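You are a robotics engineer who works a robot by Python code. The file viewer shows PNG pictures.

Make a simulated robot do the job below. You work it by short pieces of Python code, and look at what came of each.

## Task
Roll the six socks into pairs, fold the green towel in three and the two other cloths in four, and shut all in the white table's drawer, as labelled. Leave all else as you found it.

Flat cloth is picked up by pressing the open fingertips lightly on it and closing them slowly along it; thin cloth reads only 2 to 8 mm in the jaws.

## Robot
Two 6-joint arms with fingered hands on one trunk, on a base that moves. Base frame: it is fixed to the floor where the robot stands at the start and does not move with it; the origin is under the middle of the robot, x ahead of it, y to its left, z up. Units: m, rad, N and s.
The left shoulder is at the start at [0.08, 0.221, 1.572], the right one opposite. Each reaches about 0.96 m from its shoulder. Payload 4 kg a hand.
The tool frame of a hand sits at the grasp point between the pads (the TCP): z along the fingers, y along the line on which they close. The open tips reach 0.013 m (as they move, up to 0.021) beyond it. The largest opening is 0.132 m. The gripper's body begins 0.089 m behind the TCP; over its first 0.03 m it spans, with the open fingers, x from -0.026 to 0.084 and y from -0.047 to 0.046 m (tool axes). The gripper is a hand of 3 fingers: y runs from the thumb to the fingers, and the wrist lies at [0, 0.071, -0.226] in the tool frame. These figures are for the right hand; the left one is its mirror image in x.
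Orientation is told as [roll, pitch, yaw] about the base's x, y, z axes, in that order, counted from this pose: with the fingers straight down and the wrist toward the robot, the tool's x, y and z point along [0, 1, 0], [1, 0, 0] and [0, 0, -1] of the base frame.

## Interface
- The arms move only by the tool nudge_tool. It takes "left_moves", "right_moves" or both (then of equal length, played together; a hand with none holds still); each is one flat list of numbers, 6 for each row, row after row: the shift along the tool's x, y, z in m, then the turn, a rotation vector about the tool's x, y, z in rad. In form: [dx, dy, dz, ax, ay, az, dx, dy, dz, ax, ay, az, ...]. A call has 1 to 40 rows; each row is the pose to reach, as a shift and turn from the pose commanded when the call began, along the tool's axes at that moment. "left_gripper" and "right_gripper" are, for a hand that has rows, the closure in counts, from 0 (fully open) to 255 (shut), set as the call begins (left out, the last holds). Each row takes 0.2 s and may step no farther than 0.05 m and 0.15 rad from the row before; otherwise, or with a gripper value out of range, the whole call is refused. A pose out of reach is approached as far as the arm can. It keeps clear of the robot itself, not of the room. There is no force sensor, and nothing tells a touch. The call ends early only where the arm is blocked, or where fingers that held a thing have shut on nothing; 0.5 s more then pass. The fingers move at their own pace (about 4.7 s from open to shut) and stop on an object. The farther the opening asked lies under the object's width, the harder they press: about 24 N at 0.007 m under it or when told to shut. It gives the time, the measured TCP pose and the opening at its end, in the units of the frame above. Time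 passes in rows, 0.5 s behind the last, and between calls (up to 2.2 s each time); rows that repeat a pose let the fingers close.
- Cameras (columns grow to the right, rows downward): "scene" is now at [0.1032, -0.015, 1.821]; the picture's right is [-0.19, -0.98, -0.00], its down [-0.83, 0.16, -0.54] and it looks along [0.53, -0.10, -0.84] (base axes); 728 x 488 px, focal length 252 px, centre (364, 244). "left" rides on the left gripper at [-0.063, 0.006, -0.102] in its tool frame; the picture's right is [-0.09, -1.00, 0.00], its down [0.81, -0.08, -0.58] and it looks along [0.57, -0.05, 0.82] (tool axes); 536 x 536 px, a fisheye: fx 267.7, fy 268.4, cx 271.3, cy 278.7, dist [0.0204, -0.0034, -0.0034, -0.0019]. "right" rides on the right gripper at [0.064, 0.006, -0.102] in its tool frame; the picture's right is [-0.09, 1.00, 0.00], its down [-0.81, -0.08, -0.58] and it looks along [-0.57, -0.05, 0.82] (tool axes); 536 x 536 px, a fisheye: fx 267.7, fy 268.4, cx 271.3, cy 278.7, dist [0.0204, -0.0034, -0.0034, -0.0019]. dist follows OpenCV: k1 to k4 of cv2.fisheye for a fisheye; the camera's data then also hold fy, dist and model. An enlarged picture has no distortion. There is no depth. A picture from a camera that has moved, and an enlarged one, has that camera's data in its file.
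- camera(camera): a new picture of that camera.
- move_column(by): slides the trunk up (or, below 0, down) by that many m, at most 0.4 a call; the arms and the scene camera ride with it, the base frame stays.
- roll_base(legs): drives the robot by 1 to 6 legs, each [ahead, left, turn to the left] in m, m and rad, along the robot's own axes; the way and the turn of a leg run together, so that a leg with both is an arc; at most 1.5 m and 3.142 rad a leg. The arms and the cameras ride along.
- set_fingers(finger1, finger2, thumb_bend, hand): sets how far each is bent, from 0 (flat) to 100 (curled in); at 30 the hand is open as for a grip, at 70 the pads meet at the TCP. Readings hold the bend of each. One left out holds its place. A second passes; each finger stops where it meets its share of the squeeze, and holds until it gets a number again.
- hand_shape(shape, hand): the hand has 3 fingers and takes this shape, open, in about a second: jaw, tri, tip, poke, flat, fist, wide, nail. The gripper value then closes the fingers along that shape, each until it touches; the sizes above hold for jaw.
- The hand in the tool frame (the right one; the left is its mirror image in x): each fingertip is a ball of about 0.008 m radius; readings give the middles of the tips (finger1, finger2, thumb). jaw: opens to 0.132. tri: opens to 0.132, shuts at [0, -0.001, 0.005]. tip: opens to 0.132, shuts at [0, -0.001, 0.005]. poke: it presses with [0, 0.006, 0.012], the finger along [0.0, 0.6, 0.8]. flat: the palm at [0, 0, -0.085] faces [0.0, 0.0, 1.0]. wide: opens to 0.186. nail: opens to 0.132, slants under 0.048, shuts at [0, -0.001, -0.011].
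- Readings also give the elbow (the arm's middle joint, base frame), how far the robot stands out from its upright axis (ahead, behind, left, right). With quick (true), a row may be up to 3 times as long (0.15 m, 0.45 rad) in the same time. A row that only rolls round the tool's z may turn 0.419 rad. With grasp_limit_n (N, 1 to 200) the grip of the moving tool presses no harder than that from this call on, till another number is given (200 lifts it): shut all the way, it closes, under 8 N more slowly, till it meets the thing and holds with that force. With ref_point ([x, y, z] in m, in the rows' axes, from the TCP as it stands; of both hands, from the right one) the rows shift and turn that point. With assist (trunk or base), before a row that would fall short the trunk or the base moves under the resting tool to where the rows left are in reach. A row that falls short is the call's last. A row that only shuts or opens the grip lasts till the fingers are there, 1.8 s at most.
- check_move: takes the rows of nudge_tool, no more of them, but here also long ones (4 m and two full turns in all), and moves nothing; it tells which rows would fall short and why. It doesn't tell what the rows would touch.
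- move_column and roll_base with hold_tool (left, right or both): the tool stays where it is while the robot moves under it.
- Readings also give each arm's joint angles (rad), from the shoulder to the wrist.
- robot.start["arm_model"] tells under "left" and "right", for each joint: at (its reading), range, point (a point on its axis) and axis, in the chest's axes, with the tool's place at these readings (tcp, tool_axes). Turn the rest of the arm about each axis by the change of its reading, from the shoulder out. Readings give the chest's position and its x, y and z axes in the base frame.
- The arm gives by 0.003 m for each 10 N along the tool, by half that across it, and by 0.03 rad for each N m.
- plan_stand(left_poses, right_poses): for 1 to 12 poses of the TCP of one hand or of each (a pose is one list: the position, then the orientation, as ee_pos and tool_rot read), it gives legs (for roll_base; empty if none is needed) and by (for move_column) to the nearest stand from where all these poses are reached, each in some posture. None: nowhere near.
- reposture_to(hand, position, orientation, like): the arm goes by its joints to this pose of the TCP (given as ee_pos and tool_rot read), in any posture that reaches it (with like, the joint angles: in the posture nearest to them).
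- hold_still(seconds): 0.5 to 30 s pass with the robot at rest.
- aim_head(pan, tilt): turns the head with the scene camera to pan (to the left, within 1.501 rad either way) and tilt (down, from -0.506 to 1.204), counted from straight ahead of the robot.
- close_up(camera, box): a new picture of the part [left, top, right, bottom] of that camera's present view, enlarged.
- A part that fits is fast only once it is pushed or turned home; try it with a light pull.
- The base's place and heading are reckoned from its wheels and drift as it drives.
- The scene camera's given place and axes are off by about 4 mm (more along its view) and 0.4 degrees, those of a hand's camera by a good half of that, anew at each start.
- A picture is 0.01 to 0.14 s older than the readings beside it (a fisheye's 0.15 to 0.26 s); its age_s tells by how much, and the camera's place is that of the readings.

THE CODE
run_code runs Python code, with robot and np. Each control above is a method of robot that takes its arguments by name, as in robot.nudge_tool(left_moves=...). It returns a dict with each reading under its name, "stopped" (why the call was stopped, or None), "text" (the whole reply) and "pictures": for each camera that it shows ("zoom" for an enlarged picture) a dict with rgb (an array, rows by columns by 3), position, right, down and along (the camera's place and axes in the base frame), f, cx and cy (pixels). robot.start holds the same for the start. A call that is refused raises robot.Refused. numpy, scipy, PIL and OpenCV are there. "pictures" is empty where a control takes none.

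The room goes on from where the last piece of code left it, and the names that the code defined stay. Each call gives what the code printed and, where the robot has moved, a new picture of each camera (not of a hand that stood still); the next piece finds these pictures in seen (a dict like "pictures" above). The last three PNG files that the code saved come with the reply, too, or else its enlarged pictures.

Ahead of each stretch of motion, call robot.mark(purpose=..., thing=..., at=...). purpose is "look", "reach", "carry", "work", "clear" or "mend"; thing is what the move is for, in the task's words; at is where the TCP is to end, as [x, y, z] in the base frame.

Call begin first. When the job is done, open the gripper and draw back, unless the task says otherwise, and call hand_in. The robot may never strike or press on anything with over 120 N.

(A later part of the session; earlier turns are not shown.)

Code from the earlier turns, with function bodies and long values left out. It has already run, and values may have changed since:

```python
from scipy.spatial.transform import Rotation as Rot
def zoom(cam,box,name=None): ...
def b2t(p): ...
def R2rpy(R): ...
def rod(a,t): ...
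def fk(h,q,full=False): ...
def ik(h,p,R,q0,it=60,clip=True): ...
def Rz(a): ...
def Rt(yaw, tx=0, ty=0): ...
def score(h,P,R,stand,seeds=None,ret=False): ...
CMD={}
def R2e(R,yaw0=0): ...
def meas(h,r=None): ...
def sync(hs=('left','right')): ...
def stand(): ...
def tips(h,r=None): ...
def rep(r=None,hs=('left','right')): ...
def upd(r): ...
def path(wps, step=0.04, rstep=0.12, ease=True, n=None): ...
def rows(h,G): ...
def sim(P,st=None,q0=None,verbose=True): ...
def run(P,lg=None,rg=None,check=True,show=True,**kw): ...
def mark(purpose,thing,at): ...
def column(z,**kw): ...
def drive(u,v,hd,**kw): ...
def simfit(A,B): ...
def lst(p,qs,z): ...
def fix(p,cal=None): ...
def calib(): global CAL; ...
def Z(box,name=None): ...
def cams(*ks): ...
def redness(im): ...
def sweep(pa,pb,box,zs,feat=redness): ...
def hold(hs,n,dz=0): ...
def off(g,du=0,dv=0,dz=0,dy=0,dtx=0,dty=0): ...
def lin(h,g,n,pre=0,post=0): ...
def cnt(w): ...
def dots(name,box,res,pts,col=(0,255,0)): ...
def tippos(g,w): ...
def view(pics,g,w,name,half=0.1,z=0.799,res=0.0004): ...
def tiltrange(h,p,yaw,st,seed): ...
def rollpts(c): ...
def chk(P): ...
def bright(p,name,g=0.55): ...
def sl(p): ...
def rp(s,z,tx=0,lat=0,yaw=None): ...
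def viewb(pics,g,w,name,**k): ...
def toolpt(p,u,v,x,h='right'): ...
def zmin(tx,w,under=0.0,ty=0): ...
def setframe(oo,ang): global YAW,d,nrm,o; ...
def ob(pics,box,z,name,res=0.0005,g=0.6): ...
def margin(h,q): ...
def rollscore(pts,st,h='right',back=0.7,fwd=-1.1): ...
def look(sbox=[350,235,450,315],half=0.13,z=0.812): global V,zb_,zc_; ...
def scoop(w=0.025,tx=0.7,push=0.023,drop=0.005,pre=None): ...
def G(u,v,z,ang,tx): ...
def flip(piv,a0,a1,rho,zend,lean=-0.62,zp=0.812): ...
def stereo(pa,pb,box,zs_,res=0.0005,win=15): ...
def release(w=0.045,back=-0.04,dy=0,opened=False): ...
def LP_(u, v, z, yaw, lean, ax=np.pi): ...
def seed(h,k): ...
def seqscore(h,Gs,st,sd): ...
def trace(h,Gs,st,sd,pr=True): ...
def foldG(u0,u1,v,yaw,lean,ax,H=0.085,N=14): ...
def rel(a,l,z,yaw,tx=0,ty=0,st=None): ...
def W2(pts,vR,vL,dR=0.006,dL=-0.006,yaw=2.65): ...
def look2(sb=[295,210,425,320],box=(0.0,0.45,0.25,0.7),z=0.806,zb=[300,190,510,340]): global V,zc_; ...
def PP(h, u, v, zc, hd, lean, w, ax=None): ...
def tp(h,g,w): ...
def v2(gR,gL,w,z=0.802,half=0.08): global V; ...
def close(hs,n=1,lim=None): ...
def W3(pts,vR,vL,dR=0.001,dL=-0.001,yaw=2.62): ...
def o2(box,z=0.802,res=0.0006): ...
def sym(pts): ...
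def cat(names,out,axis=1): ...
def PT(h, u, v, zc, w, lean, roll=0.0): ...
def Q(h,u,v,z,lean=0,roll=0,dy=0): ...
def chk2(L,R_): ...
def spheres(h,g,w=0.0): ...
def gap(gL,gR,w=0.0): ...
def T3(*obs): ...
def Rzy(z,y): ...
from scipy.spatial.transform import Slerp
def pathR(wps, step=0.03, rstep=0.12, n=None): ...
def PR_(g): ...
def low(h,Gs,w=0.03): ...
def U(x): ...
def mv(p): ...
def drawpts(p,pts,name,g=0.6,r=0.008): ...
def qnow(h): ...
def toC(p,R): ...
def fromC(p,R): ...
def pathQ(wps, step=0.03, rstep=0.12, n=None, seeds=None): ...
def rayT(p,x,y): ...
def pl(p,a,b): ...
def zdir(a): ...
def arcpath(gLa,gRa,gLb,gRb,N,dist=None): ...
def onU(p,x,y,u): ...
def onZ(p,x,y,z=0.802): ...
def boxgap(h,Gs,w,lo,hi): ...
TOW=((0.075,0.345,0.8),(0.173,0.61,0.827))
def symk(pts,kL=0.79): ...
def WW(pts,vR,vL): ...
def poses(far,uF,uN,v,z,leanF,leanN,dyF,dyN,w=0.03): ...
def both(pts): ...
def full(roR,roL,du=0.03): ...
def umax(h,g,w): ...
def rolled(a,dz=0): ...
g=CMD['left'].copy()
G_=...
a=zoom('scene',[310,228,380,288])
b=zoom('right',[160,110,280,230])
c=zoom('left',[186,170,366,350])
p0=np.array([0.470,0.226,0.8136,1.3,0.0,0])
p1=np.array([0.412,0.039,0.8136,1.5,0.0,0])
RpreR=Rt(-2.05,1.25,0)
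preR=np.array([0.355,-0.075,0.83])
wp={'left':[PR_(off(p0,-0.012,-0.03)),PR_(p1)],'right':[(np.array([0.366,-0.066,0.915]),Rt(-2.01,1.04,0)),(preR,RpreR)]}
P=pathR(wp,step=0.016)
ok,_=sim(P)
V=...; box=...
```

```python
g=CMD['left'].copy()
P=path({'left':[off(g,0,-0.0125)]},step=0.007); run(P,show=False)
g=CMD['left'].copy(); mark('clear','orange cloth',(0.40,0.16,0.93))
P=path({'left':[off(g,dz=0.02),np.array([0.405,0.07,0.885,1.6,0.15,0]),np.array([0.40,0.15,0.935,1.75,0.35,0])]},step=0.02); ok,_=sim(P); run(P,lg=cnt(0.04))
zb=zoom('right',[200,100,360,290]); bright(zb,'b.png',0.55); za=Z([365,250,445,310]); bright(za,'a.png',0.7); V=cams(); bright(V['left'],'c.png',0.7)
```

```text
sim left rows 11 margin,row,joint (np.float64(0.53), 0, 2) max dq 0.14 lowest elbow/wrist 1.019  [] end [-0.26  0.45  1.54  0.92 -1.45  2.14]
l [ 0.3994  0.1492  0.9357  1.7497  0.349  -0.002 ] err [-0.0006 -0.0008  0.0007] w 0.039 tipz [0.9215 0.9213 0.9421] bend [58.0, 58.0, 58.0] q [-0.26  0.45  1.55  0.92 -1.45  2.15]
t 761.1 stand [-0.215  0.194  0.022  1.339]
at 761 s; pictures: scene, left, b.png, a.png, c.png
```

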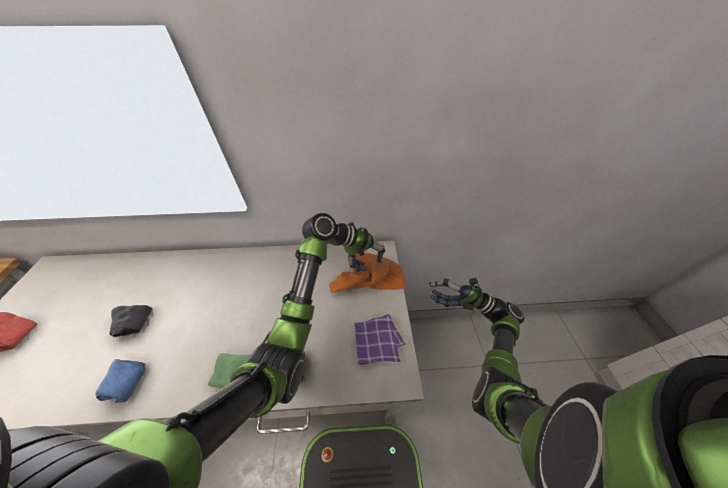

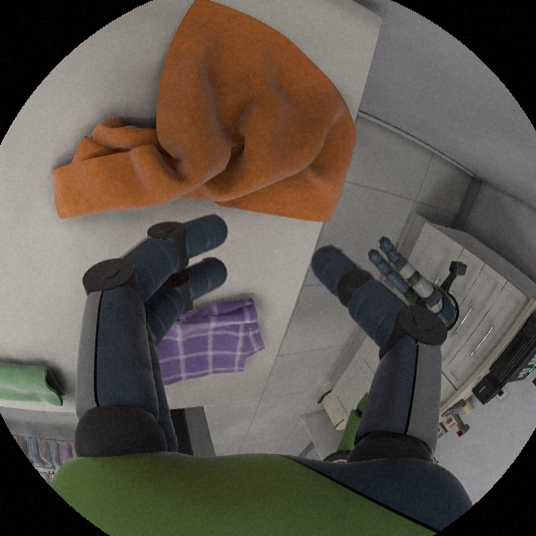

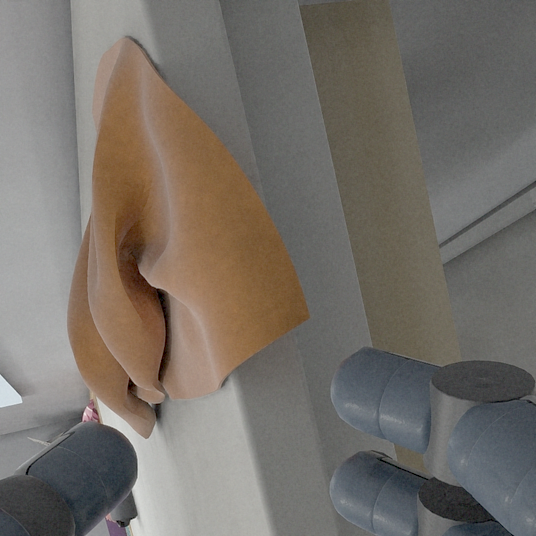

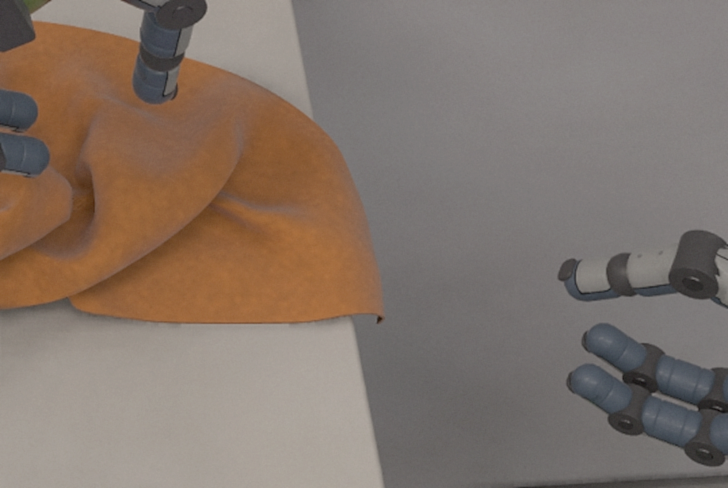

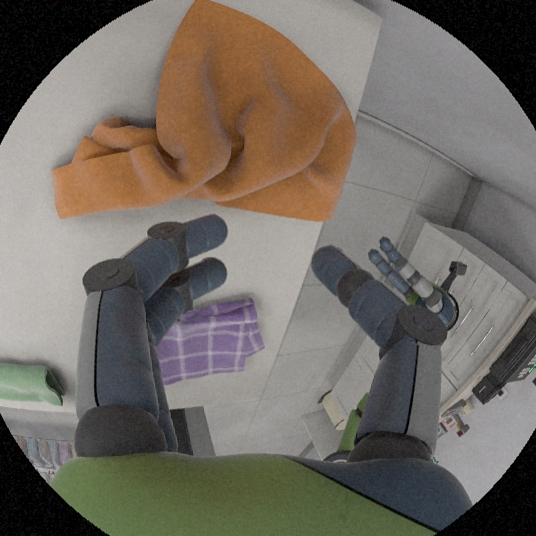

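```python
print('tip',T3((zb,310,318),(za,381,323)))
print('bend',T3((zb,228,378),(za,376,314)))
def onV(p,x,y,v):
    A,D=rayT(p,x,y); return (A+D*(v-A[1])/D[1]).round(4)
print('top edge (scene)',onZ(za,385,487,0.7985),onZ(za,355,330,0.7985),onZ(za,300,30,0.7985),'left cam',onZ(V['left'],290,320,0.7985),onZ(V['left'],365,80,0.7985))
for x,y in((270,534),(237,400),(335,534),(305,400),(260,200),(300,5),(370,345)): print((x,y),onV(zb,x,y,0.028),onZ(zb,x,y,0.7985) if x<280 and y>300 else '')
print(b2t(np.array(zb['position'])))
```

```text
tip (array([0.3896, 0.0089, 0.773 ]), array([0.0033, 0.0033]))
bend (array([0.3768, 0.0169, 0.8028]), array([0.0035, 0.0035]))
top edge (scene) [0.2921 0.0238 0.7985] [0.3675 0.0266 0.7985] [0.5385 0.0316 0.7985] left cam [0.2328 0.0222 0.7985] [0.5349 0.0354 0.7985]
(270, 534) [0.3223 0.028  0.8   ] [0.3211 0.0339 0.7985]
(237, 400) [0.3723 0.028  0.8005] [0.3726 0.0361 0.7985]
(335, 534) [0.3155 0.028  0.7754] 
(305, 400) [0.3667 0.028  0.7756] 
(260, 200) [0.4377 0.028  0.7759] 
(300, 5) [0.4986 0.028  0.7464] 
(370, 345) [0.3809 0.028  0.746 ] 
[ 0.3663 -0.1914  0.8558]
at 761 s; pictures: none, as the robot has not moved
```

```python
def scoopPose(u,v,z,yw,tx,w):
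    R_=Rt(yw,tx,0); return np.r_[np.array([u,v,z])-R_@np.array([0,w/2+0.008,0.005]),yw,tx,0]
wS=0.06; uS=0.401
S=[scoopPose(uS-0.012,-0.035,0.762,-1.85,0.95,wS),scoopPose(uS-0.002,0.0,0.755,-1.8,0.92,wS),scoopPose(uS,0.019,0.756,-1.78,0.9,wS),scoopPose(uS,0.0165,0.767,-1.78,0.9,wS),scoopPose(uS,0.0125,0.779,-1.8,0.92,wS),scoopPose(uS,0.009,0.791,-1.85,0.96,wS),scoopPose(uS,0.009,0.799,-1.9,1.0,wS)]
P=path({'right':S},step=0.012); sim(P)
TAB=((0.03,0.0275,0.7755),(0.6,1.4,0.8005))
for g in S: print(tp('right',g,wS).round(3).tolist(),boxgap('right',[g],wS,*TAB))
print(boxgap('right',P['right'],wS,*TAB),[gap(CMD['left'],g,0.05)[0] for g in S])
```

```text
sim right rows 17 margin,row,joint (np.float64(0.2), 0, 4) max dq 0.06 lowest elbow/wrist 0.841  [] end [ 0.37  0.34  1.04  1.69 -1.61  1.38]
[[0.401, -0.038, 0.762], [0.377, -0.032, 0.762], [0.401, 0.007, 0.824]] 0.0233
[[0.411, -0.003, 0.755], [0.387, 0.003, 0.755], [0.409, 0.045, 0.815]] 0.0077
[[0.413, 0.017, 0.756], [0.389, 0.021, 0.756], [0.411, 0.065, 0.816]] 0.0077
[[0.413, 0.014, 0.767], [0.389, 0.019, 0.767], [0.411, 0.063, 0.827]] 0.0045
[[0.413, 0.01, 0.779], [0.389, 0.015, 0.779], [0.411, 0.057, 0.839]] 0.0046
[[0.413, 0.006, 0.791], [0.389, 0.012, 0.791], [0.413, 0.051, 0.853]] 0.0075
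[[0.412, 0.005, 0.799], [0.39, 0.013, 0.799], [0.414, 0.048, 0.863]] 0.0069
0.0033 [0.138, 0.109, 0.093, 0.088, 0.085, 0.085, 0.085]
at 761 s; pictures: none, as the robot has not moved
```

```python
uS=0.403
S=[scoopPose(uS-0.012,-0.035,0.762,-1.8,0.95,wS),scoopPose(uS-0.002,0.0,0.755,-1.7,0.92,wS),scoopPose(uS,0.021,0.756,-1.66,0.9,wS)]
P=path({'right':S},step=0.014); ok,_=sim(P); print(boxgap('right',P['right'],wS,*TAB))
if ok and chk(P):
    mark('reach','orange cloth',S[-1]); run(P,rg=cnt(wS))
    zb=zoom('right',[190,130,400,340]); bright(zb,'b.png',0.55); za=Z([365,255,445,315]); bright(za,'a.png',0.7)
```

```text
sim right rows 11 margin,row,joint (np.float64(0.2), 0, 4) max dq 0.07 lowest elbow/wrist 0.842  [] end [ 0.31  0.58  0.58  1.51 -1.77  1.15]
0.0075
r [ 0.4054  0.041   0.7882 -1.6643  0.901   0.    ] err [ 0.0007  0.0004 -0.0007] w 0.0591 tipz [0.7557 0.7556 0.8163] bend [52.0, 52.0, 52.0] q [ 0.31  0.56  0.62  1.52 -1.76  1.17]
t 764.0 stand [-0.215  0.194  0.022  1.339]
at 764 s; pictures: scene, right, b.png, a.png
```

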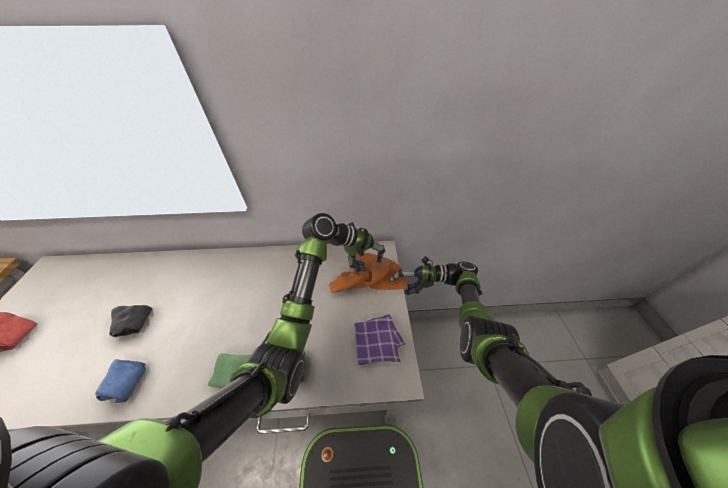

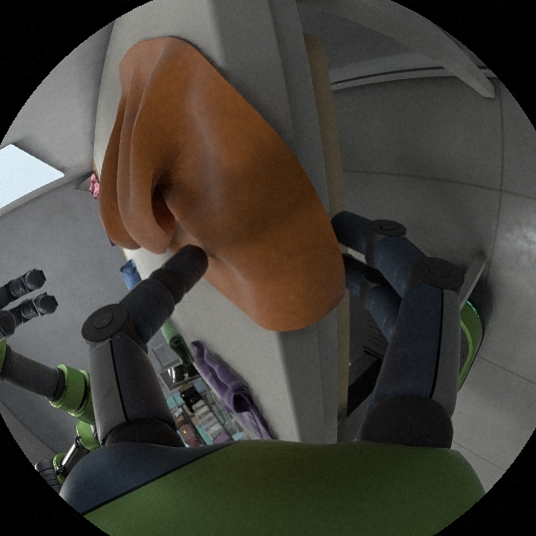

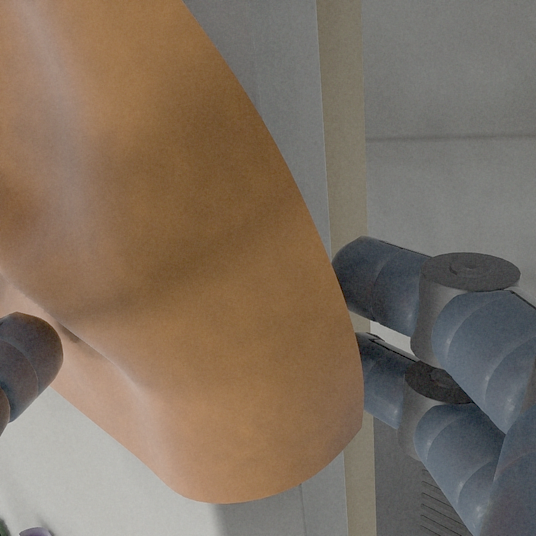

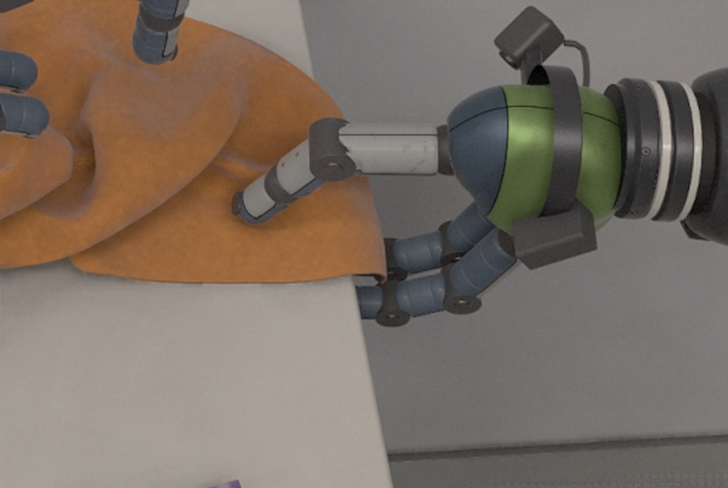

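```python
print(T3((zb,362,425),(za,384,284)))
S=[scoopPose(uS,0.0175,0.766,-1.66,0.9,wS),scoopPose(uS,0.0135,0.778,-1.67,0.92,wS),scoopPose(uS,0.0105,0.790,-1.7,0.97,wS),scoopPose(uS,0.0095,0.797,-1.75,1.02,wS)]
P=path({'right':S},step=0.007); ok,_=sim(P); print(boxgap('right',P['right'],wS,*TAB))
if ok:
    mark('work','orange cloth',S[-1]); run(P)
    zb=zoom('right',[220,150,420,350]); bright(zb,'b.png',0.55); za=Z([375,255,445,310]); bright(za,'a.png',0.7)
```

```text
(array([0.3893, 0.0105, 0.7699]), array([0.004, 0.004]))
 sim right rows 8 margin,row,joint (np.float64(0.22), 5, 4) max dq 0.05 lowest elbow/wrist 0.880  [] end [ 0.37  0.47  0.81  1.67 -1.77  1.31]
0.0039
r [ 0.4056  0.0254  0.8314 -1.7443  1.018   0.005 ] err [-0.0002  0.0005 -0.0006] w 0.0591 tipz [0.7969 0.7967 0.8625] bend [52.0, 52.0, 52.0] q [ 0.36  0.46  0.84  1.67 -1.77  1.32]
t 766.0 stand [-0.215  0.194  0.022  1.339]
at 766 s; pictures: scene, right, b.png, a.png
```

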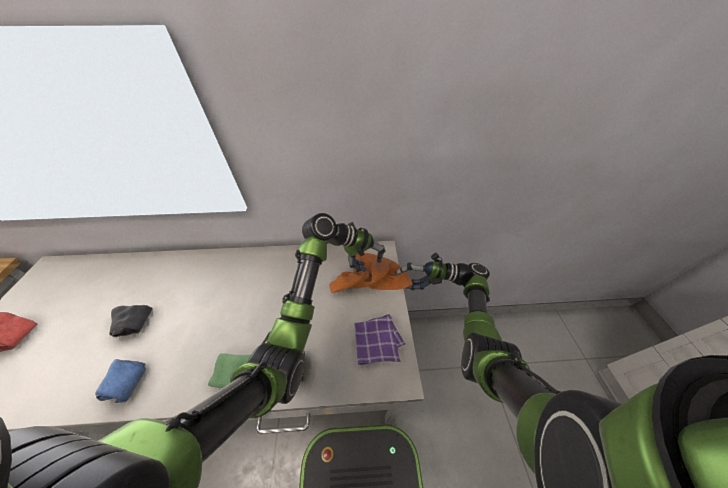

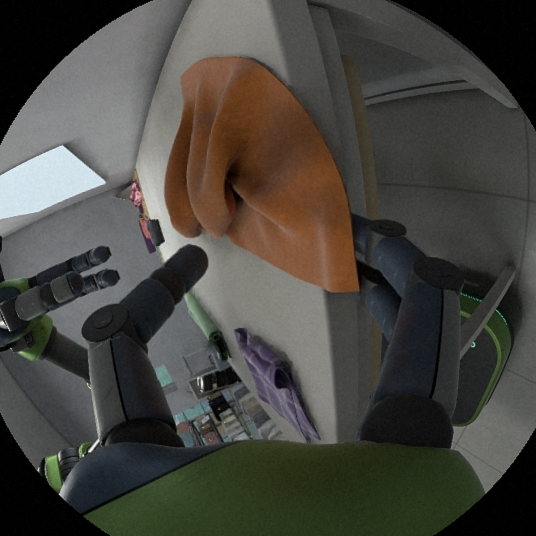

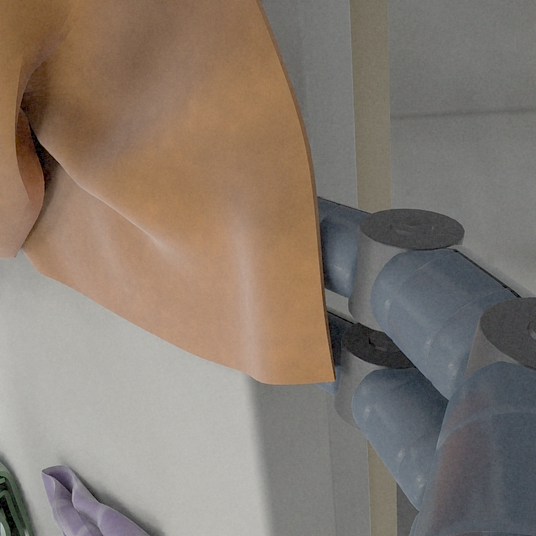

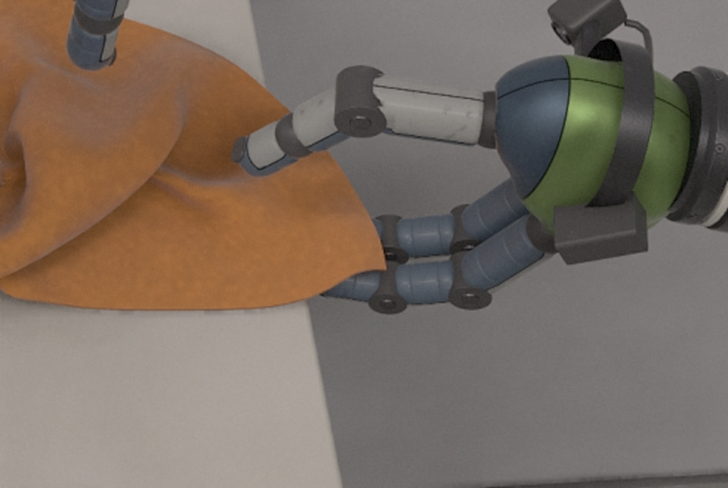

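```python
N_=11; G_=[]
for i in range(1,N_+1):
    s_=i/N_; G_.append(scoopPose(uS+0.001*s_,0.0095-0.001*s_,0.797+0.005*s_,-1.75-0.25*s_,1.02+0.03*s_,wS*(1-s_)))
G_=np.array(G_+[G_[-1]]); P={'right':G_}; ok,_=sim(P); print(boxgap('right',G_[-1:],0.0,*TAB))
if ok:
    run(P,rg=255,grasp_limit_n=12)
    zb=zoom('right',[180,160,380,360]); bright(zb,'b.png',0.55); za=Z([375,255,445,310]); bright(za,'a.png',0.7)
```

```text
sim right rows 12 margin,row,joint (np.float64(0.26), 0, 4) max dq 0.02 lowest elbow/wrist 0.864  [] end [ 0.41  0.31  0.98  1.75 -1.58  1.29]
0.0063
r [ 0.4038  0.0082  0.8112 -1.9973  1.051   0.002 ] err [-0.     -0.     -0.0002] w 0.0 tipz [0.8035 0.8049 0.815 ] bend [71.0, 71.0, 70.0] q [ 0.41  0.3   0.99  1.75 -1.58  1.29]
t 768.9 stand [-0.215  0.194  0.022  1.339]
at 769 s; pictures: scene, right, b.png, a.png
```

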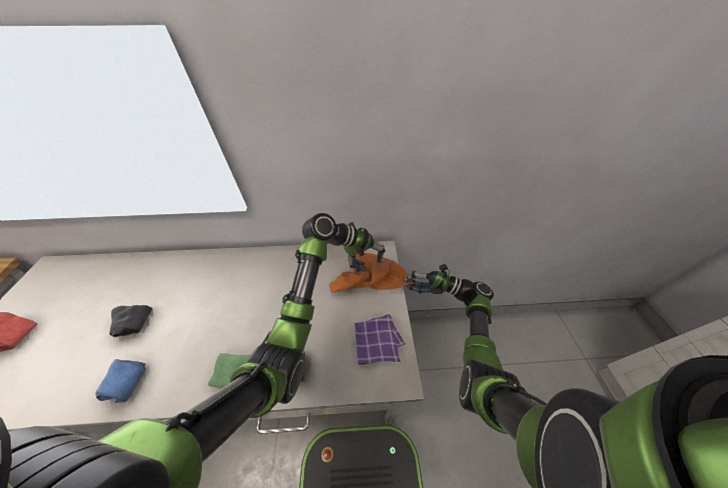

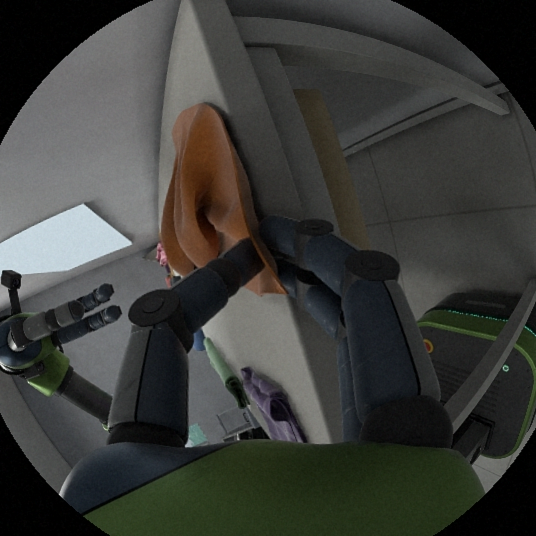

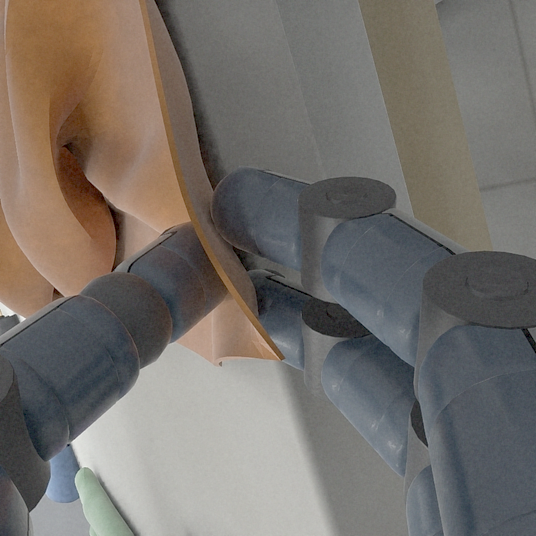

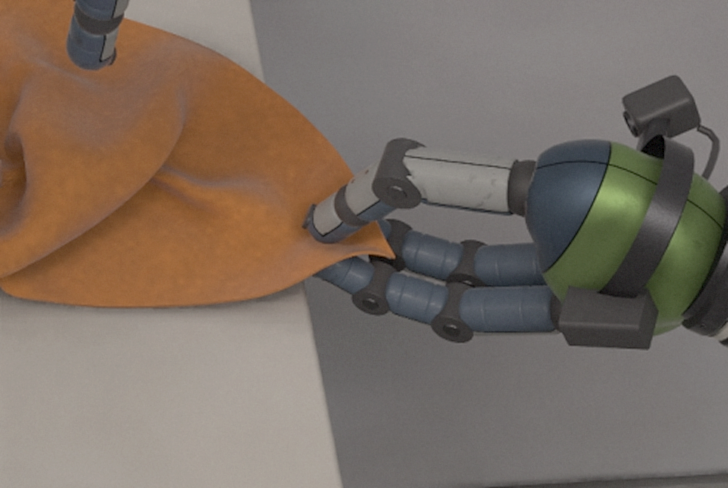

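```python
eR_=np.array([0.335,0.16,1.205,-1.45,0.55,0.2])
wp={'right':[PR_(np.array([0.406,0.025,0.86,-1.98,1.0,0.02])),PR_(np.array([0.41,0.10,0.98,-1.8,0.8,0.1])),PR_(np.array([0.385,0.15,1.11,-1.6,0.62,0.17])),PR_(eR_)],
    'left':[PR_(np.array([0.395,0.22,0.955,1.8,0.45,0])),PR_(np.array([0.375,0.34,0.99,1.9,0.75,0])),PR_(np.array([0.355,0.385,1.01,1.9,0.95,0.1])),PR_(np.array([0.34,0.39,1.02,1.9,1.05,0.2]))]}
P=pathR(wp,step=0.02); ok,_=sim(P); print(min(gap(a,b,0.04)[0] for a,b in zip(P['left'],P['right'])))
if ok and chk(P):
    mark('work','orange cloth',eR_); run(P); upd(robot.hold_still(seconds=1.0))
    za=Z([315,190,425,340]); bright(za,'a.png',0.7)
```

```text
sim right rows 27 margin,row,joint (np.float64(0.18), 26, 4) max dq 0.07 lowest elbow/wrist 0.872  [] end [ 0.01  0.65  2.05  1.39 -1.83  2.5 ]
 sim left rows 27 margin,row,joint (np.float64(0.26), 26, 4) max dq 0.05 lowest elbow/wrist 0.989  [] end [ 0.4   0.32  1.58  1.83 -1.75  2.04]
0.124
r [ 0.3355  0.1604  1.2052 -1.4493  0.552   0.197 ] err [0.0005 0.0004 0.0002] w 0.0 tipz [1.1995 1.1962 1.2047] bend [71.0, 71.0, 70.0] q [ 0.01  0.65  2.05  1.4  -1.83  2.51]
l [0.3403 0.3903 1.0193 1.8947 1.052  0.194 ] err [ 0.0003  0.0003 -0.0007] w 0.039 tipz [0.9917 0.9936 1.0427] bend [58.0, 58.0, 58.0] q [ 0.41  0.31  1.59  1.83 -1.75  2.04]
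t 775.8 stand [-0.215  0.194  0.022  1.339]
at 777 s; pictures: scene, right, left, a.png
```

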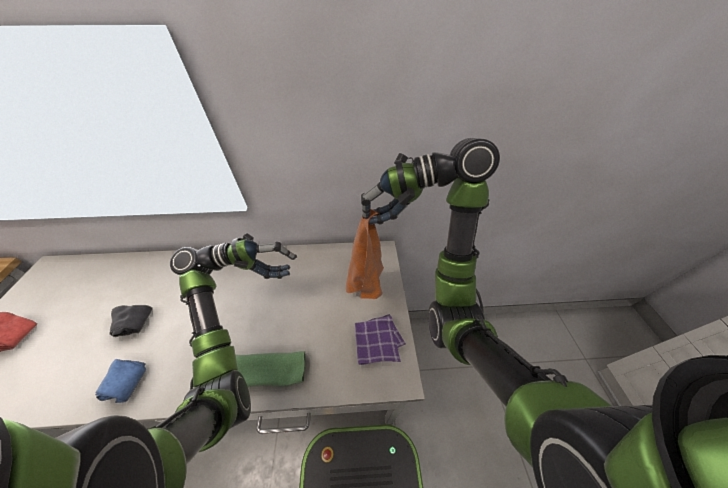

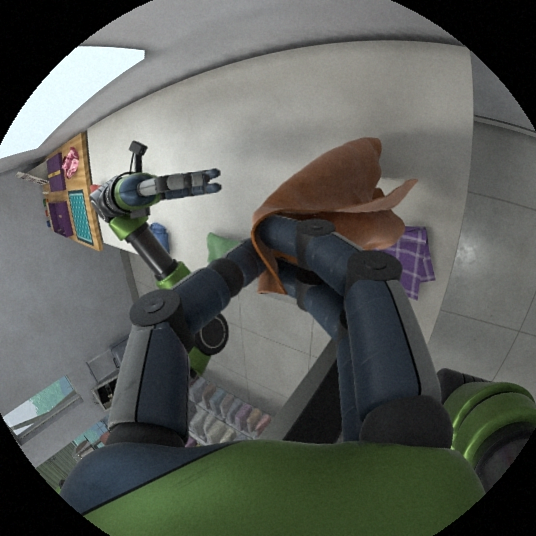

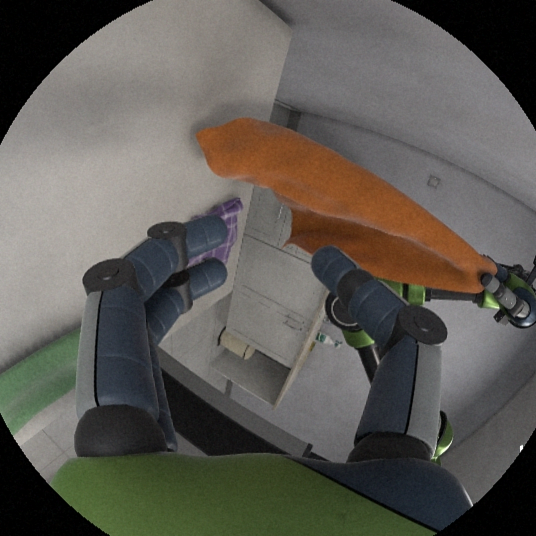

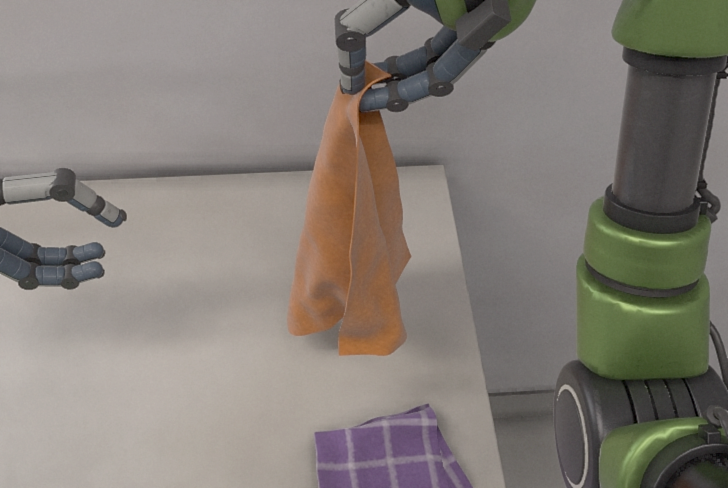

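```python
za=Z([335,215,405,305]); bright(za,'a.png',0.7); zc=zoom('left',[240,150,400,310]); bright(zc,'c.png',0.6); zb=zoom('right',[290,120,440,280]); bright(zb,'b.png',0.6)
```

```text
at 779 s; pictures: a.png, c.png, b.png
```

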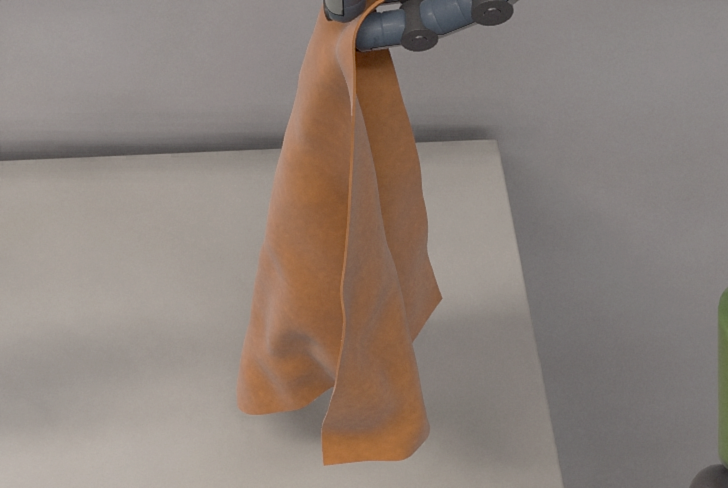

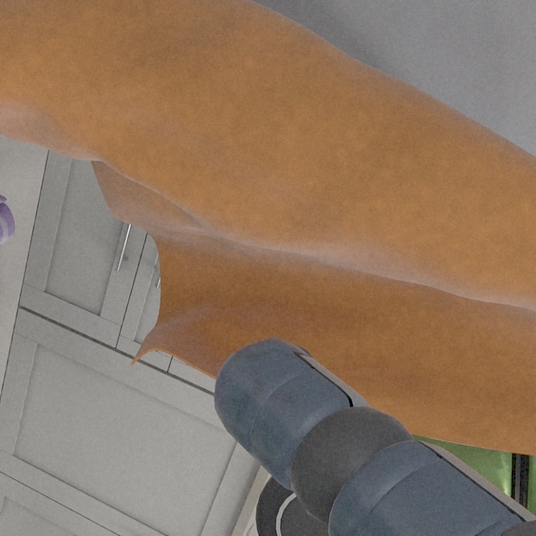

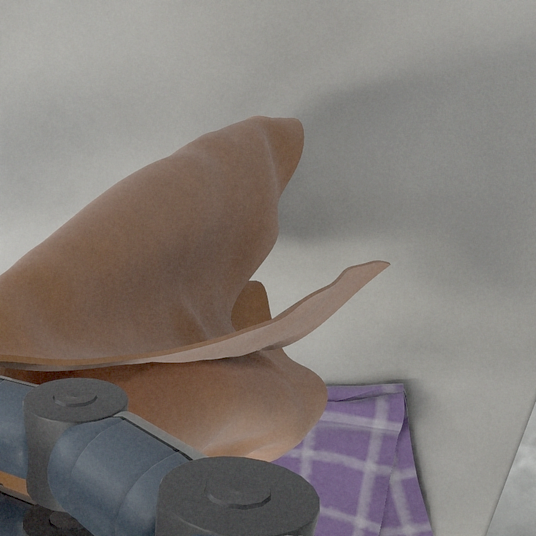

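```python
D_,e_=T3((za,324,464),(zc,132,363)); print('D',D_,e_)
def epi(pa,xy,pb,poly):
    # best match of a point in pa along a polyline in pb
    best=None; poly=np.array(poly,float)
    for a,b in zip(poly[:-1],poly[1:]):
        for t in np.linspace(0,1,30):
            q=a+t*(b-a); X,e=T3((pa,*xy),(pb,*q))
            if best is None or e.max()<best[1]: best=(X,e.max(),q)
    return best
up=[(132,363),(155,349),(215,377),(300,405),(415,436),(535,455)]
lowe=[(132,363),(145,338),(158,318),(161,270),(155,238),(112,216),(91,162)]
for xy in((322,428),(336,385),(344,320),(346,240)): print('up',xy,epi(za,xy,zc,up))
for xy in((345,463),(370,461),(405,459),(428,435)): print('low',xy,epi(za,xy,zc,lowe))
print('B',T3((za,442,297),(zb,389,263)), 'hold',CMD['right'][:3], np.linalg.norm(D_-CMD['right'][:3]))
print('bottom',T3((za,250,414),(zb,280,118)))
```

```text
D [0.2513 0.1792 0.9502] [0.0019 0.0019]
up (322, 428) (array([0.2649, 0.1809, 0.9605]), np.float64(0.0001), array([155., 349.]))
up (336, 385) (array([0.2632, 0.174 , 1.0055]), np.float64(0.0002), array([250.1724, 388.5862]))
up (344, 320) (array([0.2684, 0.1704, 1.0558]), np.float64(0.0002), array([367.4138, 423.1724]))
up (346, 240) (array([0.2797, 0.1697, 1.1029]), np.float64(0.0), array([493.6207, 448.4483]))
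low (345, 463) (array([0.2508, 0.1691, 0.9483]), np.float64(0.0001), array([133.7931, 359.5517]))
low (370, 461) (array([0.2532, 0.1558, 0.9453]), np.float64(0.0001), array([140.9655, 345.7586]))
low (405, 459) (array([0.2562, 0.1368, 0.9414]), np.float64(0.0), array([151.2759, 328.3448]))
low (428, 435) (array([0.2743, 0.1228, 0.9343]), np.float64(0.0), array([160.069 , 284.8966]))
B (array([0.3565, 0.1116, 0.9477]), array([0.0022, 0.0022])) hold [0.335 0.16  1.205] 0.2688817026128777
bottom (array([0.4302, 0.2237, 0.6894]), array([0.0079, 0.0079]))
at 779 s; pictures: none, as the robot has not moved
```

```python
D_=np.array([0.2535,0.1795,0.950]); eLd=np.array([0.1,-0.98,-0.2]); eUd=np.array([0.25,-0.08,0.96]); eLd/=np.linalg.norm(eLd); eUd/=np.linalg.norm(eUd)
nD=np.cross(eUd,eLd); nD/=np.linalg.norm(nD); nD*=-np.sign(nD[0]); e2d=np.cross(nD,eLd); e2d*=np.sign(e2d@eUd); print(nD,eUd@eLd)
GD=D_+0.015*(eUd+eLd); gR0=CMD['right'].copy(); st=tuple(stand()); res=[]
for phi in(0,-0.25,-0.5,-0.75):
  for du in(0,0.04,0.08):
    pRh=gR0[:3]+[du,0,0]; mR=score('right',pRh,Rz(phi)@Rt(*gR0[3:]),st,[qnow('right')])
    p=pRh+Rz(phi)@(GD-gR0[:3])
    for a in(0.5,0.3,0.1):
      for b in(0,-0.2,-0.4):
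        for c_ in(0,0.2,-0.2):
          R_=Rz(phi+b)@Rzy(np.cos(a)*eLd+np.sin(a)*e2d,nD)@rod(np.array([0,0,1.]),c_)
          m=min(score('left',p-bk*R_[:,2],R_,st,[qnow('left')]) for bk in(0,0.045))
          if m>0.05: res.append((m,mR,phi,du,a,b,c_))
res.sort(key=lambda r_:-(min(r_[0],0.15)+0.3*r_[4]-0.15*abs(r_[5])-0.1*abs(r_[6])-0.1*abs(r_[2])-0.3*r_[3]))
for r_ in res[:15]: print(np.round(r_,2))
print([np.round(r_,2).tolist() for r_ in res if r_[2]==0 and r_[3]==0][:8])
```

```text
[-0.9602 -0.1465  0.2378] -0.08856452815360993
[0.1  0.18 0.   0.   0.5  0.   0.2 ]
[0.07 0.2  0.   0.04 0.5  0.   0.2 ]
[0.07 0.22 0.   0.08 0.5  0.   0.2 ]
[[0.1, 0.18, 0.0, 0.0, 0.5, 0.0, 0.2]]
at 779 s; pictures: none, as the robot has not moved
```

```python
for a in(0.6,0.5,0.4):
  for b in(0.15,0,-0.15):
    row=[]
    for c_ in(0.1,0.2,0.3):
        R_=Rz(b)@Rzy(np.cos(a)*eLd+np.sin(a)*e2d,nD)@rod(np.array([0,0,1.]),c_)
        row.append([round(float(score('left',GD-bk*R_[:,2],R_,st,[qnow('left')])),2) for bk in(0,0.045)])
    print(a,b,row)
RD=Rzy(np.cos(0.5)*eLd+np.sin(0.5)*e2d,nD)@rod(np.array([0,0,1.]),0.25); print(RD.round(2),R2e(RD,2.0),score('left',GD,RD,st,[qnow('left')],True))
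preD=GD-0.048*RD[:,2]
P=pathR({'left':[(preD+np.array([0.01,0.06,0.01]),Slerp([0,1],Rot.from_matrix([Rt(*CMD['left'][3:]),RD]))(0.8).as_matrix()),(preD,RD)]},step=0.02); sim(P); print(low('left',P['left'],0.04),boxgap('left',P['left'],0.04,*TOW))
```

```text
0.6 0.15 [[0.15, 0.1], [0.0, 0.1], [-0.15, 0.1]]
0.6 0 [[0.14, 0.08], [0.21, 0.18], [0.22, 0.18]]
0.6 -0.15 [[-0.12, -0.14], [0.11, 0.07], [0.28, 0.23]]
0.5 0.15 [[0.14, 0.08], [0.14, 0.09], [0.15, 0.09]]
0.5 0 [[-0.12, -0.15], [0.16, 0.1], [0.21, 0.17]]
0.5 -0.15 [[-0.33, -0.32], [-0.04, -0.07], [0.16, 0.12]]
0.4 0.15 [[-0.25, -0.23], [0.13, 0.08], [0.14, 0.08]]
0.4 0 [[-0.45, -0.41], [-0.09, -0.11], [0.17, 0.12]]
0.4 -0.15 [[-0.52, -0.49], [-0.24, -0.24], [0.03, 0.01]]
[[-0.06 -0.98  0.21]
 [ 0.27 -0.22 -0.94]
 [ 0.96  0.    0.28]] [ 3.3647 -0.0004  1.8558] (np.float64(0.203271517735588), array([-0.2256, -0.2267,  1.7094,  2.1951, -0.5197,  2.7318]))
 sim left rows 17 margin,row,joint (np.float64(0.16), 16, 1) max dq 0.11 lowest elbow/wrist 0.886  [] end [-0.07 -0.27  1.71  2.11 -0.67  2.81]
0.816 -0.0105
at 779 s; pictures: none, as the robot has not moved
```

```python
dz_=np.array([0,0,0.035]); preD=GD+dz_-0.048*RD[:,2]; eR_=gR0.copy(); eR_[:3]+=dz_
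P=pathR({'left':[(preD+np.array([0.01,0.06,0.005]),Slerp([0,1],Rot.from_matrix([Rt(*CMD['left'][3:]),RD]))(0.8).as_matrix()),(preD,RD)],'right':[PR_(off(eR_,dz=-0.002)),PR_(eR_)]},step=0.02); ok,_=sim(P); print(low('left',P['left'],0.04),boxgap('left',P['left'],0.04,*TOW),score('left',GD+dz_,RD,st,[qnow('left')]))
if ok and chk(P):
    mark('reach','orange cloth',preD); run(P)
    za=Z([325,225,405,315]); bright(za,'a.png',0.7); zc=zoom('left',[180,150,370,340]); bright(zc,'c.png',0.6)
```

```text
sim left rows 17 margin,row,joint (np.float64(0.05), 16, 5) max dq 0.12 lowest elbow/wrist 0.921  [] end [-0.07 -0.29  1.83  2.   -0.63  2.96]
 sim right rows 17 margin,row,joint (np.float64(0.17), 16, 4) max dq 0.01 lowest elbow/wrist 1.066  [] end [ 0.02  0.73  2.04  1.41 -1.84  2.58]
0.851 0.0245 0.0876720694026667
l [0.2485 0.2083 0.9829 3.3677 0.002  1.854 ] err [-0.     -0.0003 -0.0001] w 0.039 tipz [0.9728 0.9958 0.984 ] bend [58.0, 58.0, 58.0] q [-0.07 -0.3   1.84  2.   -0.63  2.95]
r [ 0.3352  0.1601  1.2396 -1.4493  0.552   0.197 ] err [ 0.0002  0.0001 -0.0004] w 0.0 tipz [1.2339 1.2306 1.2391] bend [71.0, 71.0, 70.0] q [ 0.01  0.73  2.04  1.41 -1.84  2.58]
t 782.7 stand [-0.215  0.194  0.022  1.339]
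at 783 s; pictures: scene, right, left, a.png, c.png
```

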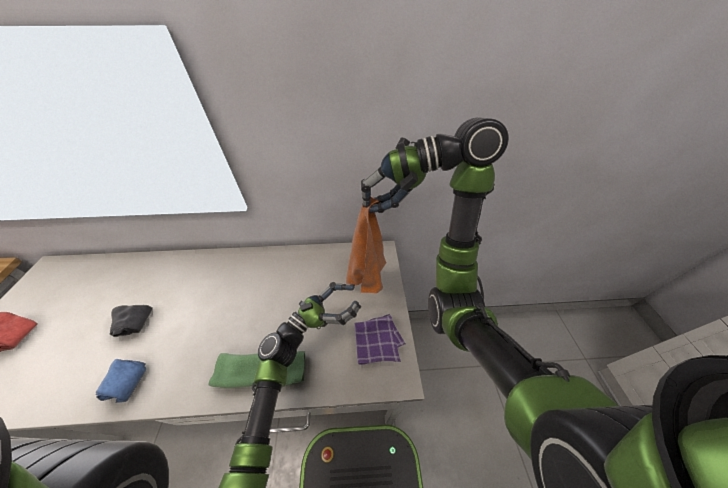

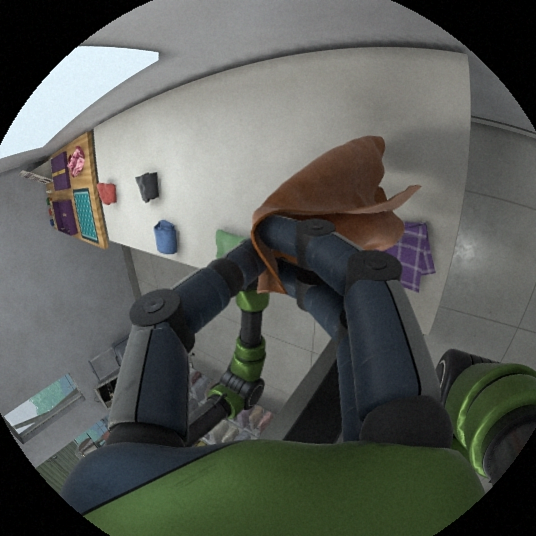

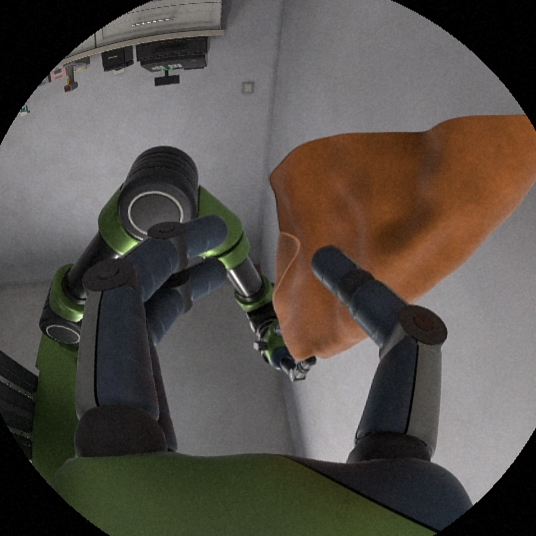

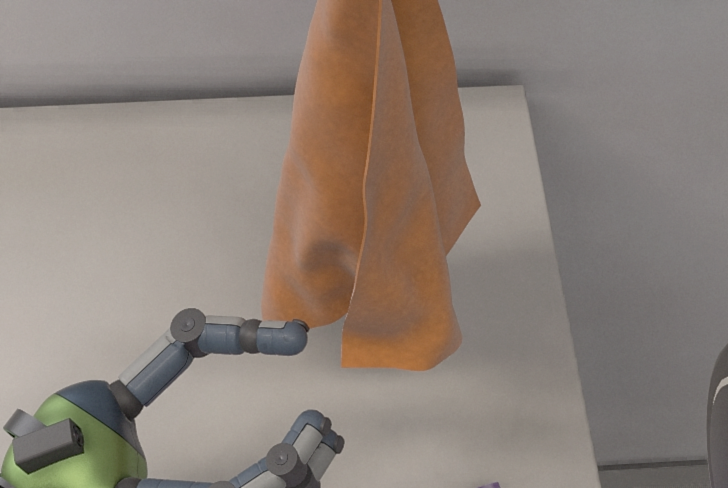

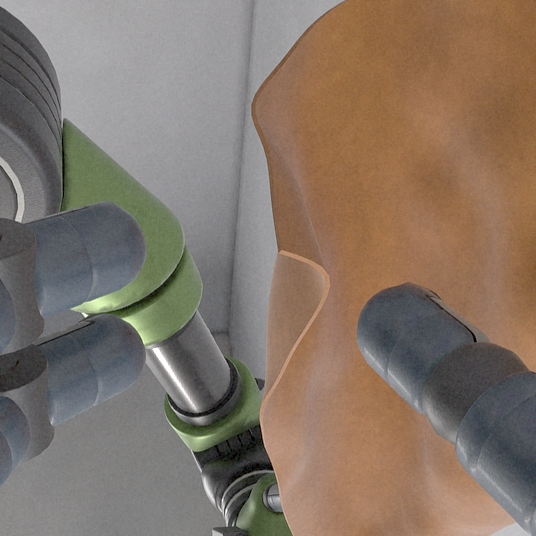

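```python
g=CMD['left']; R_=Rt(*g[3:])
X,e_=T3((za,342,367),(zc,280,251)); print(X,e_,(R_.T@(X-g[:3])).round(4))
up=[(280,251),(310,262),(328,278),(322,305),(290,355),(262,410),(270,470),(290,535)]; lowe=[(280,251),(272,200),(265,150),(253,110),(275,65),(340,2)]
for xy in((342,330),(350,300),(360,255)): X_=epi(za,xy,zc,up); print('up',(R_.T@(X_[0]-g[:3])).round(4),X_[1:])
for xy in((370,367),(400,370),(425,370)): X_=epi(za,xy,zc,lowe); print('low',(R_.T@(X_[0]-g[:3])).round(4),X_[1:])
```

```text
[0.2564 0.1852 0.9839] [0.0015 0.0015] [-0.006  -0.0025  0.0238]
up [ 0.0036 -0.0154  0.031 ] (np.float64(0.0), array([326.7586, 276.8966]))
up [ 0.035  -0.0107  0.0433] (np.float64(0.0), array([287.1034, 360.6897]))
up [ 0.0724 -0.0085  0.0587] (np.float64(0.0001), array([264.7586, 430.6897]))
low [-0.0157 -0.0005  0.0369] (np.float64(0.0001), array([268.8621, 177.5862]))
low [-0.0237  0.0028  0.0504] (np.float64(0.0), array([255.8966, 119.6552]))
low [-0.0336  0.0008  0.0615] (np.float64(0.0015), array([274.2414,  66.5517]))
at 783 s; pictures: none, as the robot has not moved
```

```python
g=CMD['left'].copy(); tgt=g.copy(); tgt[:3]+=R_@np.array([0.0,-0.005,0.039])
P={'left':lin('left',tgt,4)}; run(P,rg=None,lg=cnt(0.036))
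zc0=zoom('left',[180,150,370,340])
mark('work','orange cloth',tgt); ok=close(['left'],lim=12)
za=Z([325,225,405,315]); bright(za,'a.png',0.7); zc=zoom('left',[180,150,370,340]); bright(zc,'c.png',0.6); bright(zc0,'b.png',0.6)
```

```text
l [0.2617 0.1733 0.9939 3.3657 0.002  1.854 ] err [-0.      0.0001 -0.0001] w 0.0357 tipz [0.9831 1.0068 0.9948] bend [59.0, 59.0, 59.0] q [-0.19 -0.26  1.84  2.02 -0.5   2.93]
t 784.8 stand [-0.215  0.194  0.022  1.339]
l [0.2617 0.1735 0.9933 3.3657 0.002  1.854 ] err [-0.0001  0.0003 -0.0007] w 0.0 tipz [0.983  1.0065 0.995 ] bend [72.0, 72.0, 70.0] q [-0.19 -0.26  1.83  2.02 -0.5   2.92]
t 787.3 stand [-0.215  0.194  0.022  1.339]
at 787 s; pictures: scene, left, a.png, c.png, b.png
```

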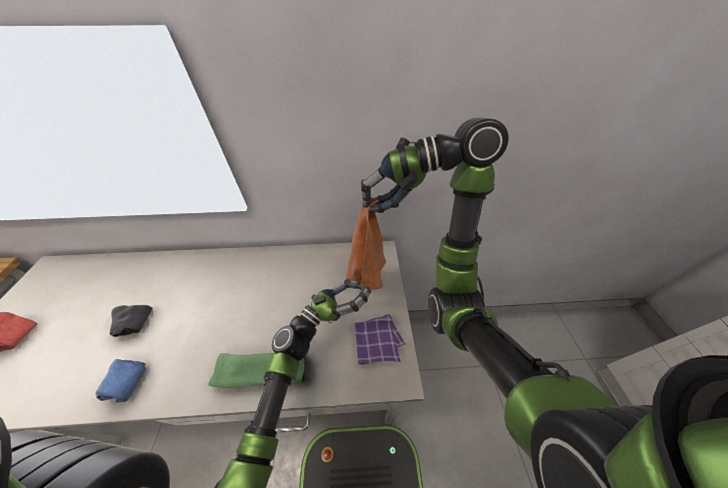

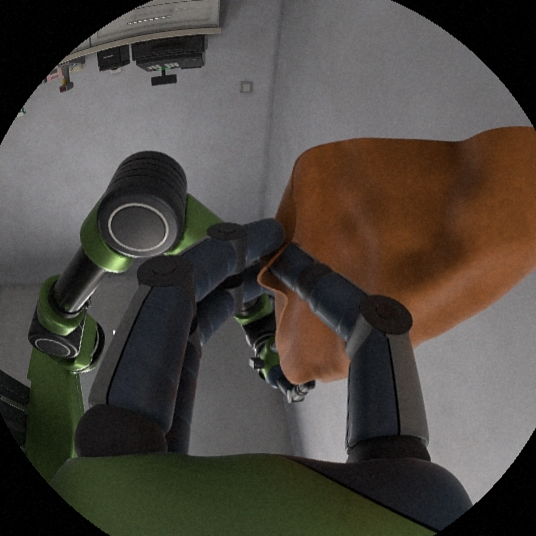

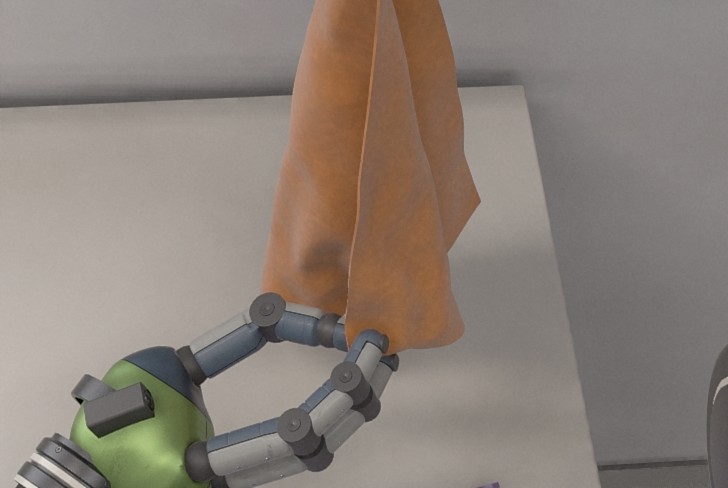

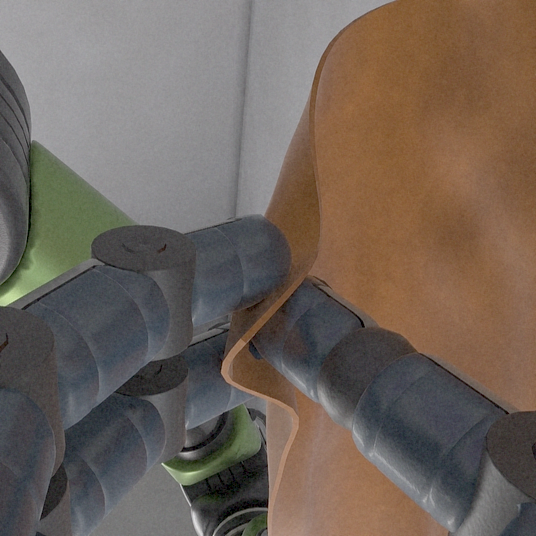

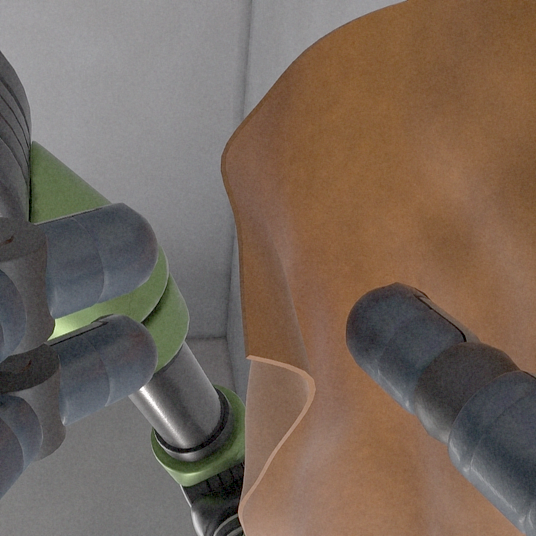

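```python
best=None
eR_=np.array([0.335,0.078,1.135,-2.45,0.35,-0.4]); eL_=np.array([0.335,0.328,1.135,2.5,0.25,0.2])
P=arcpath(CMD['left'],CMD['right'],eL_,eR_,20)
ok,_=sim(P); print(P['left'][::3].round(3)); print(P['right'][::3].round(3)); print(min(gap(a,b)[0] for a,b in zip(P['left'],P['right'])))
```

```text
sim left rows 20 margin,row,joint (np.float64(0.0), 0, 5) max dq 0.12 lowest elbow/wrist 0.942 BAD [(0, np.float64(0.003)), (1, np.float64(0.029)), (2, np.float64(0.053)), (3, np.float64(0.073))] end [ 0.03  0.54  2.18  0.72 -1.87  3.  ]
 sim right rows 20 margin,row,joint (np.float64(0.0), 15, 5) max dq 0.04 lowest elbow/wrist 1.029 BAD [(15, np.float64(0.003)), (16, np.float64(0.009)), (17, np.float64(0.014)), (18, np.float64(0.019))] end [ 0.15  0.5   2.12  1.   -1.78  3.  ]
[[0.264 0.178 0.998 3.352 0.024 1.816]
 [0.273 0.196 1.015 3.285 0.12  1.64 ]
 [0.285 0.221 1.038 3.166 0.229 1.384]
 [0.298 0.251 1.064 2.995 0.312 1.069]
 [0.312 0.28  1.091 2.803 0.338 0.737]
 [0.324 0.305 1.114 2.636 0.311 0.449]
 [0.333 0.324 1.131 2.524 0.264 0.246]]
[[ 0.337  0.153  1.243 -1.48   0.552  0.181]
 [ 0.343  0.126  1.251 -1.608  0.557  0.099]
 [ 0.348  0.094  1.249 -1.784  0.548 -0.014]
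 [ 0.348  0.067  1.232 -1.981  0.518 -0.137]
 [ 0.345  0.055  1.201 -2.168  0.468 -0.249]
 [ 0.34   0.06   1.168 -2.32   0.411 -0.334]
 [ 0.336  0.074  1.141 -2.426  0.362 -0.388]]
0.205
at 787 s; pictures: none, as the robot has not moved
```

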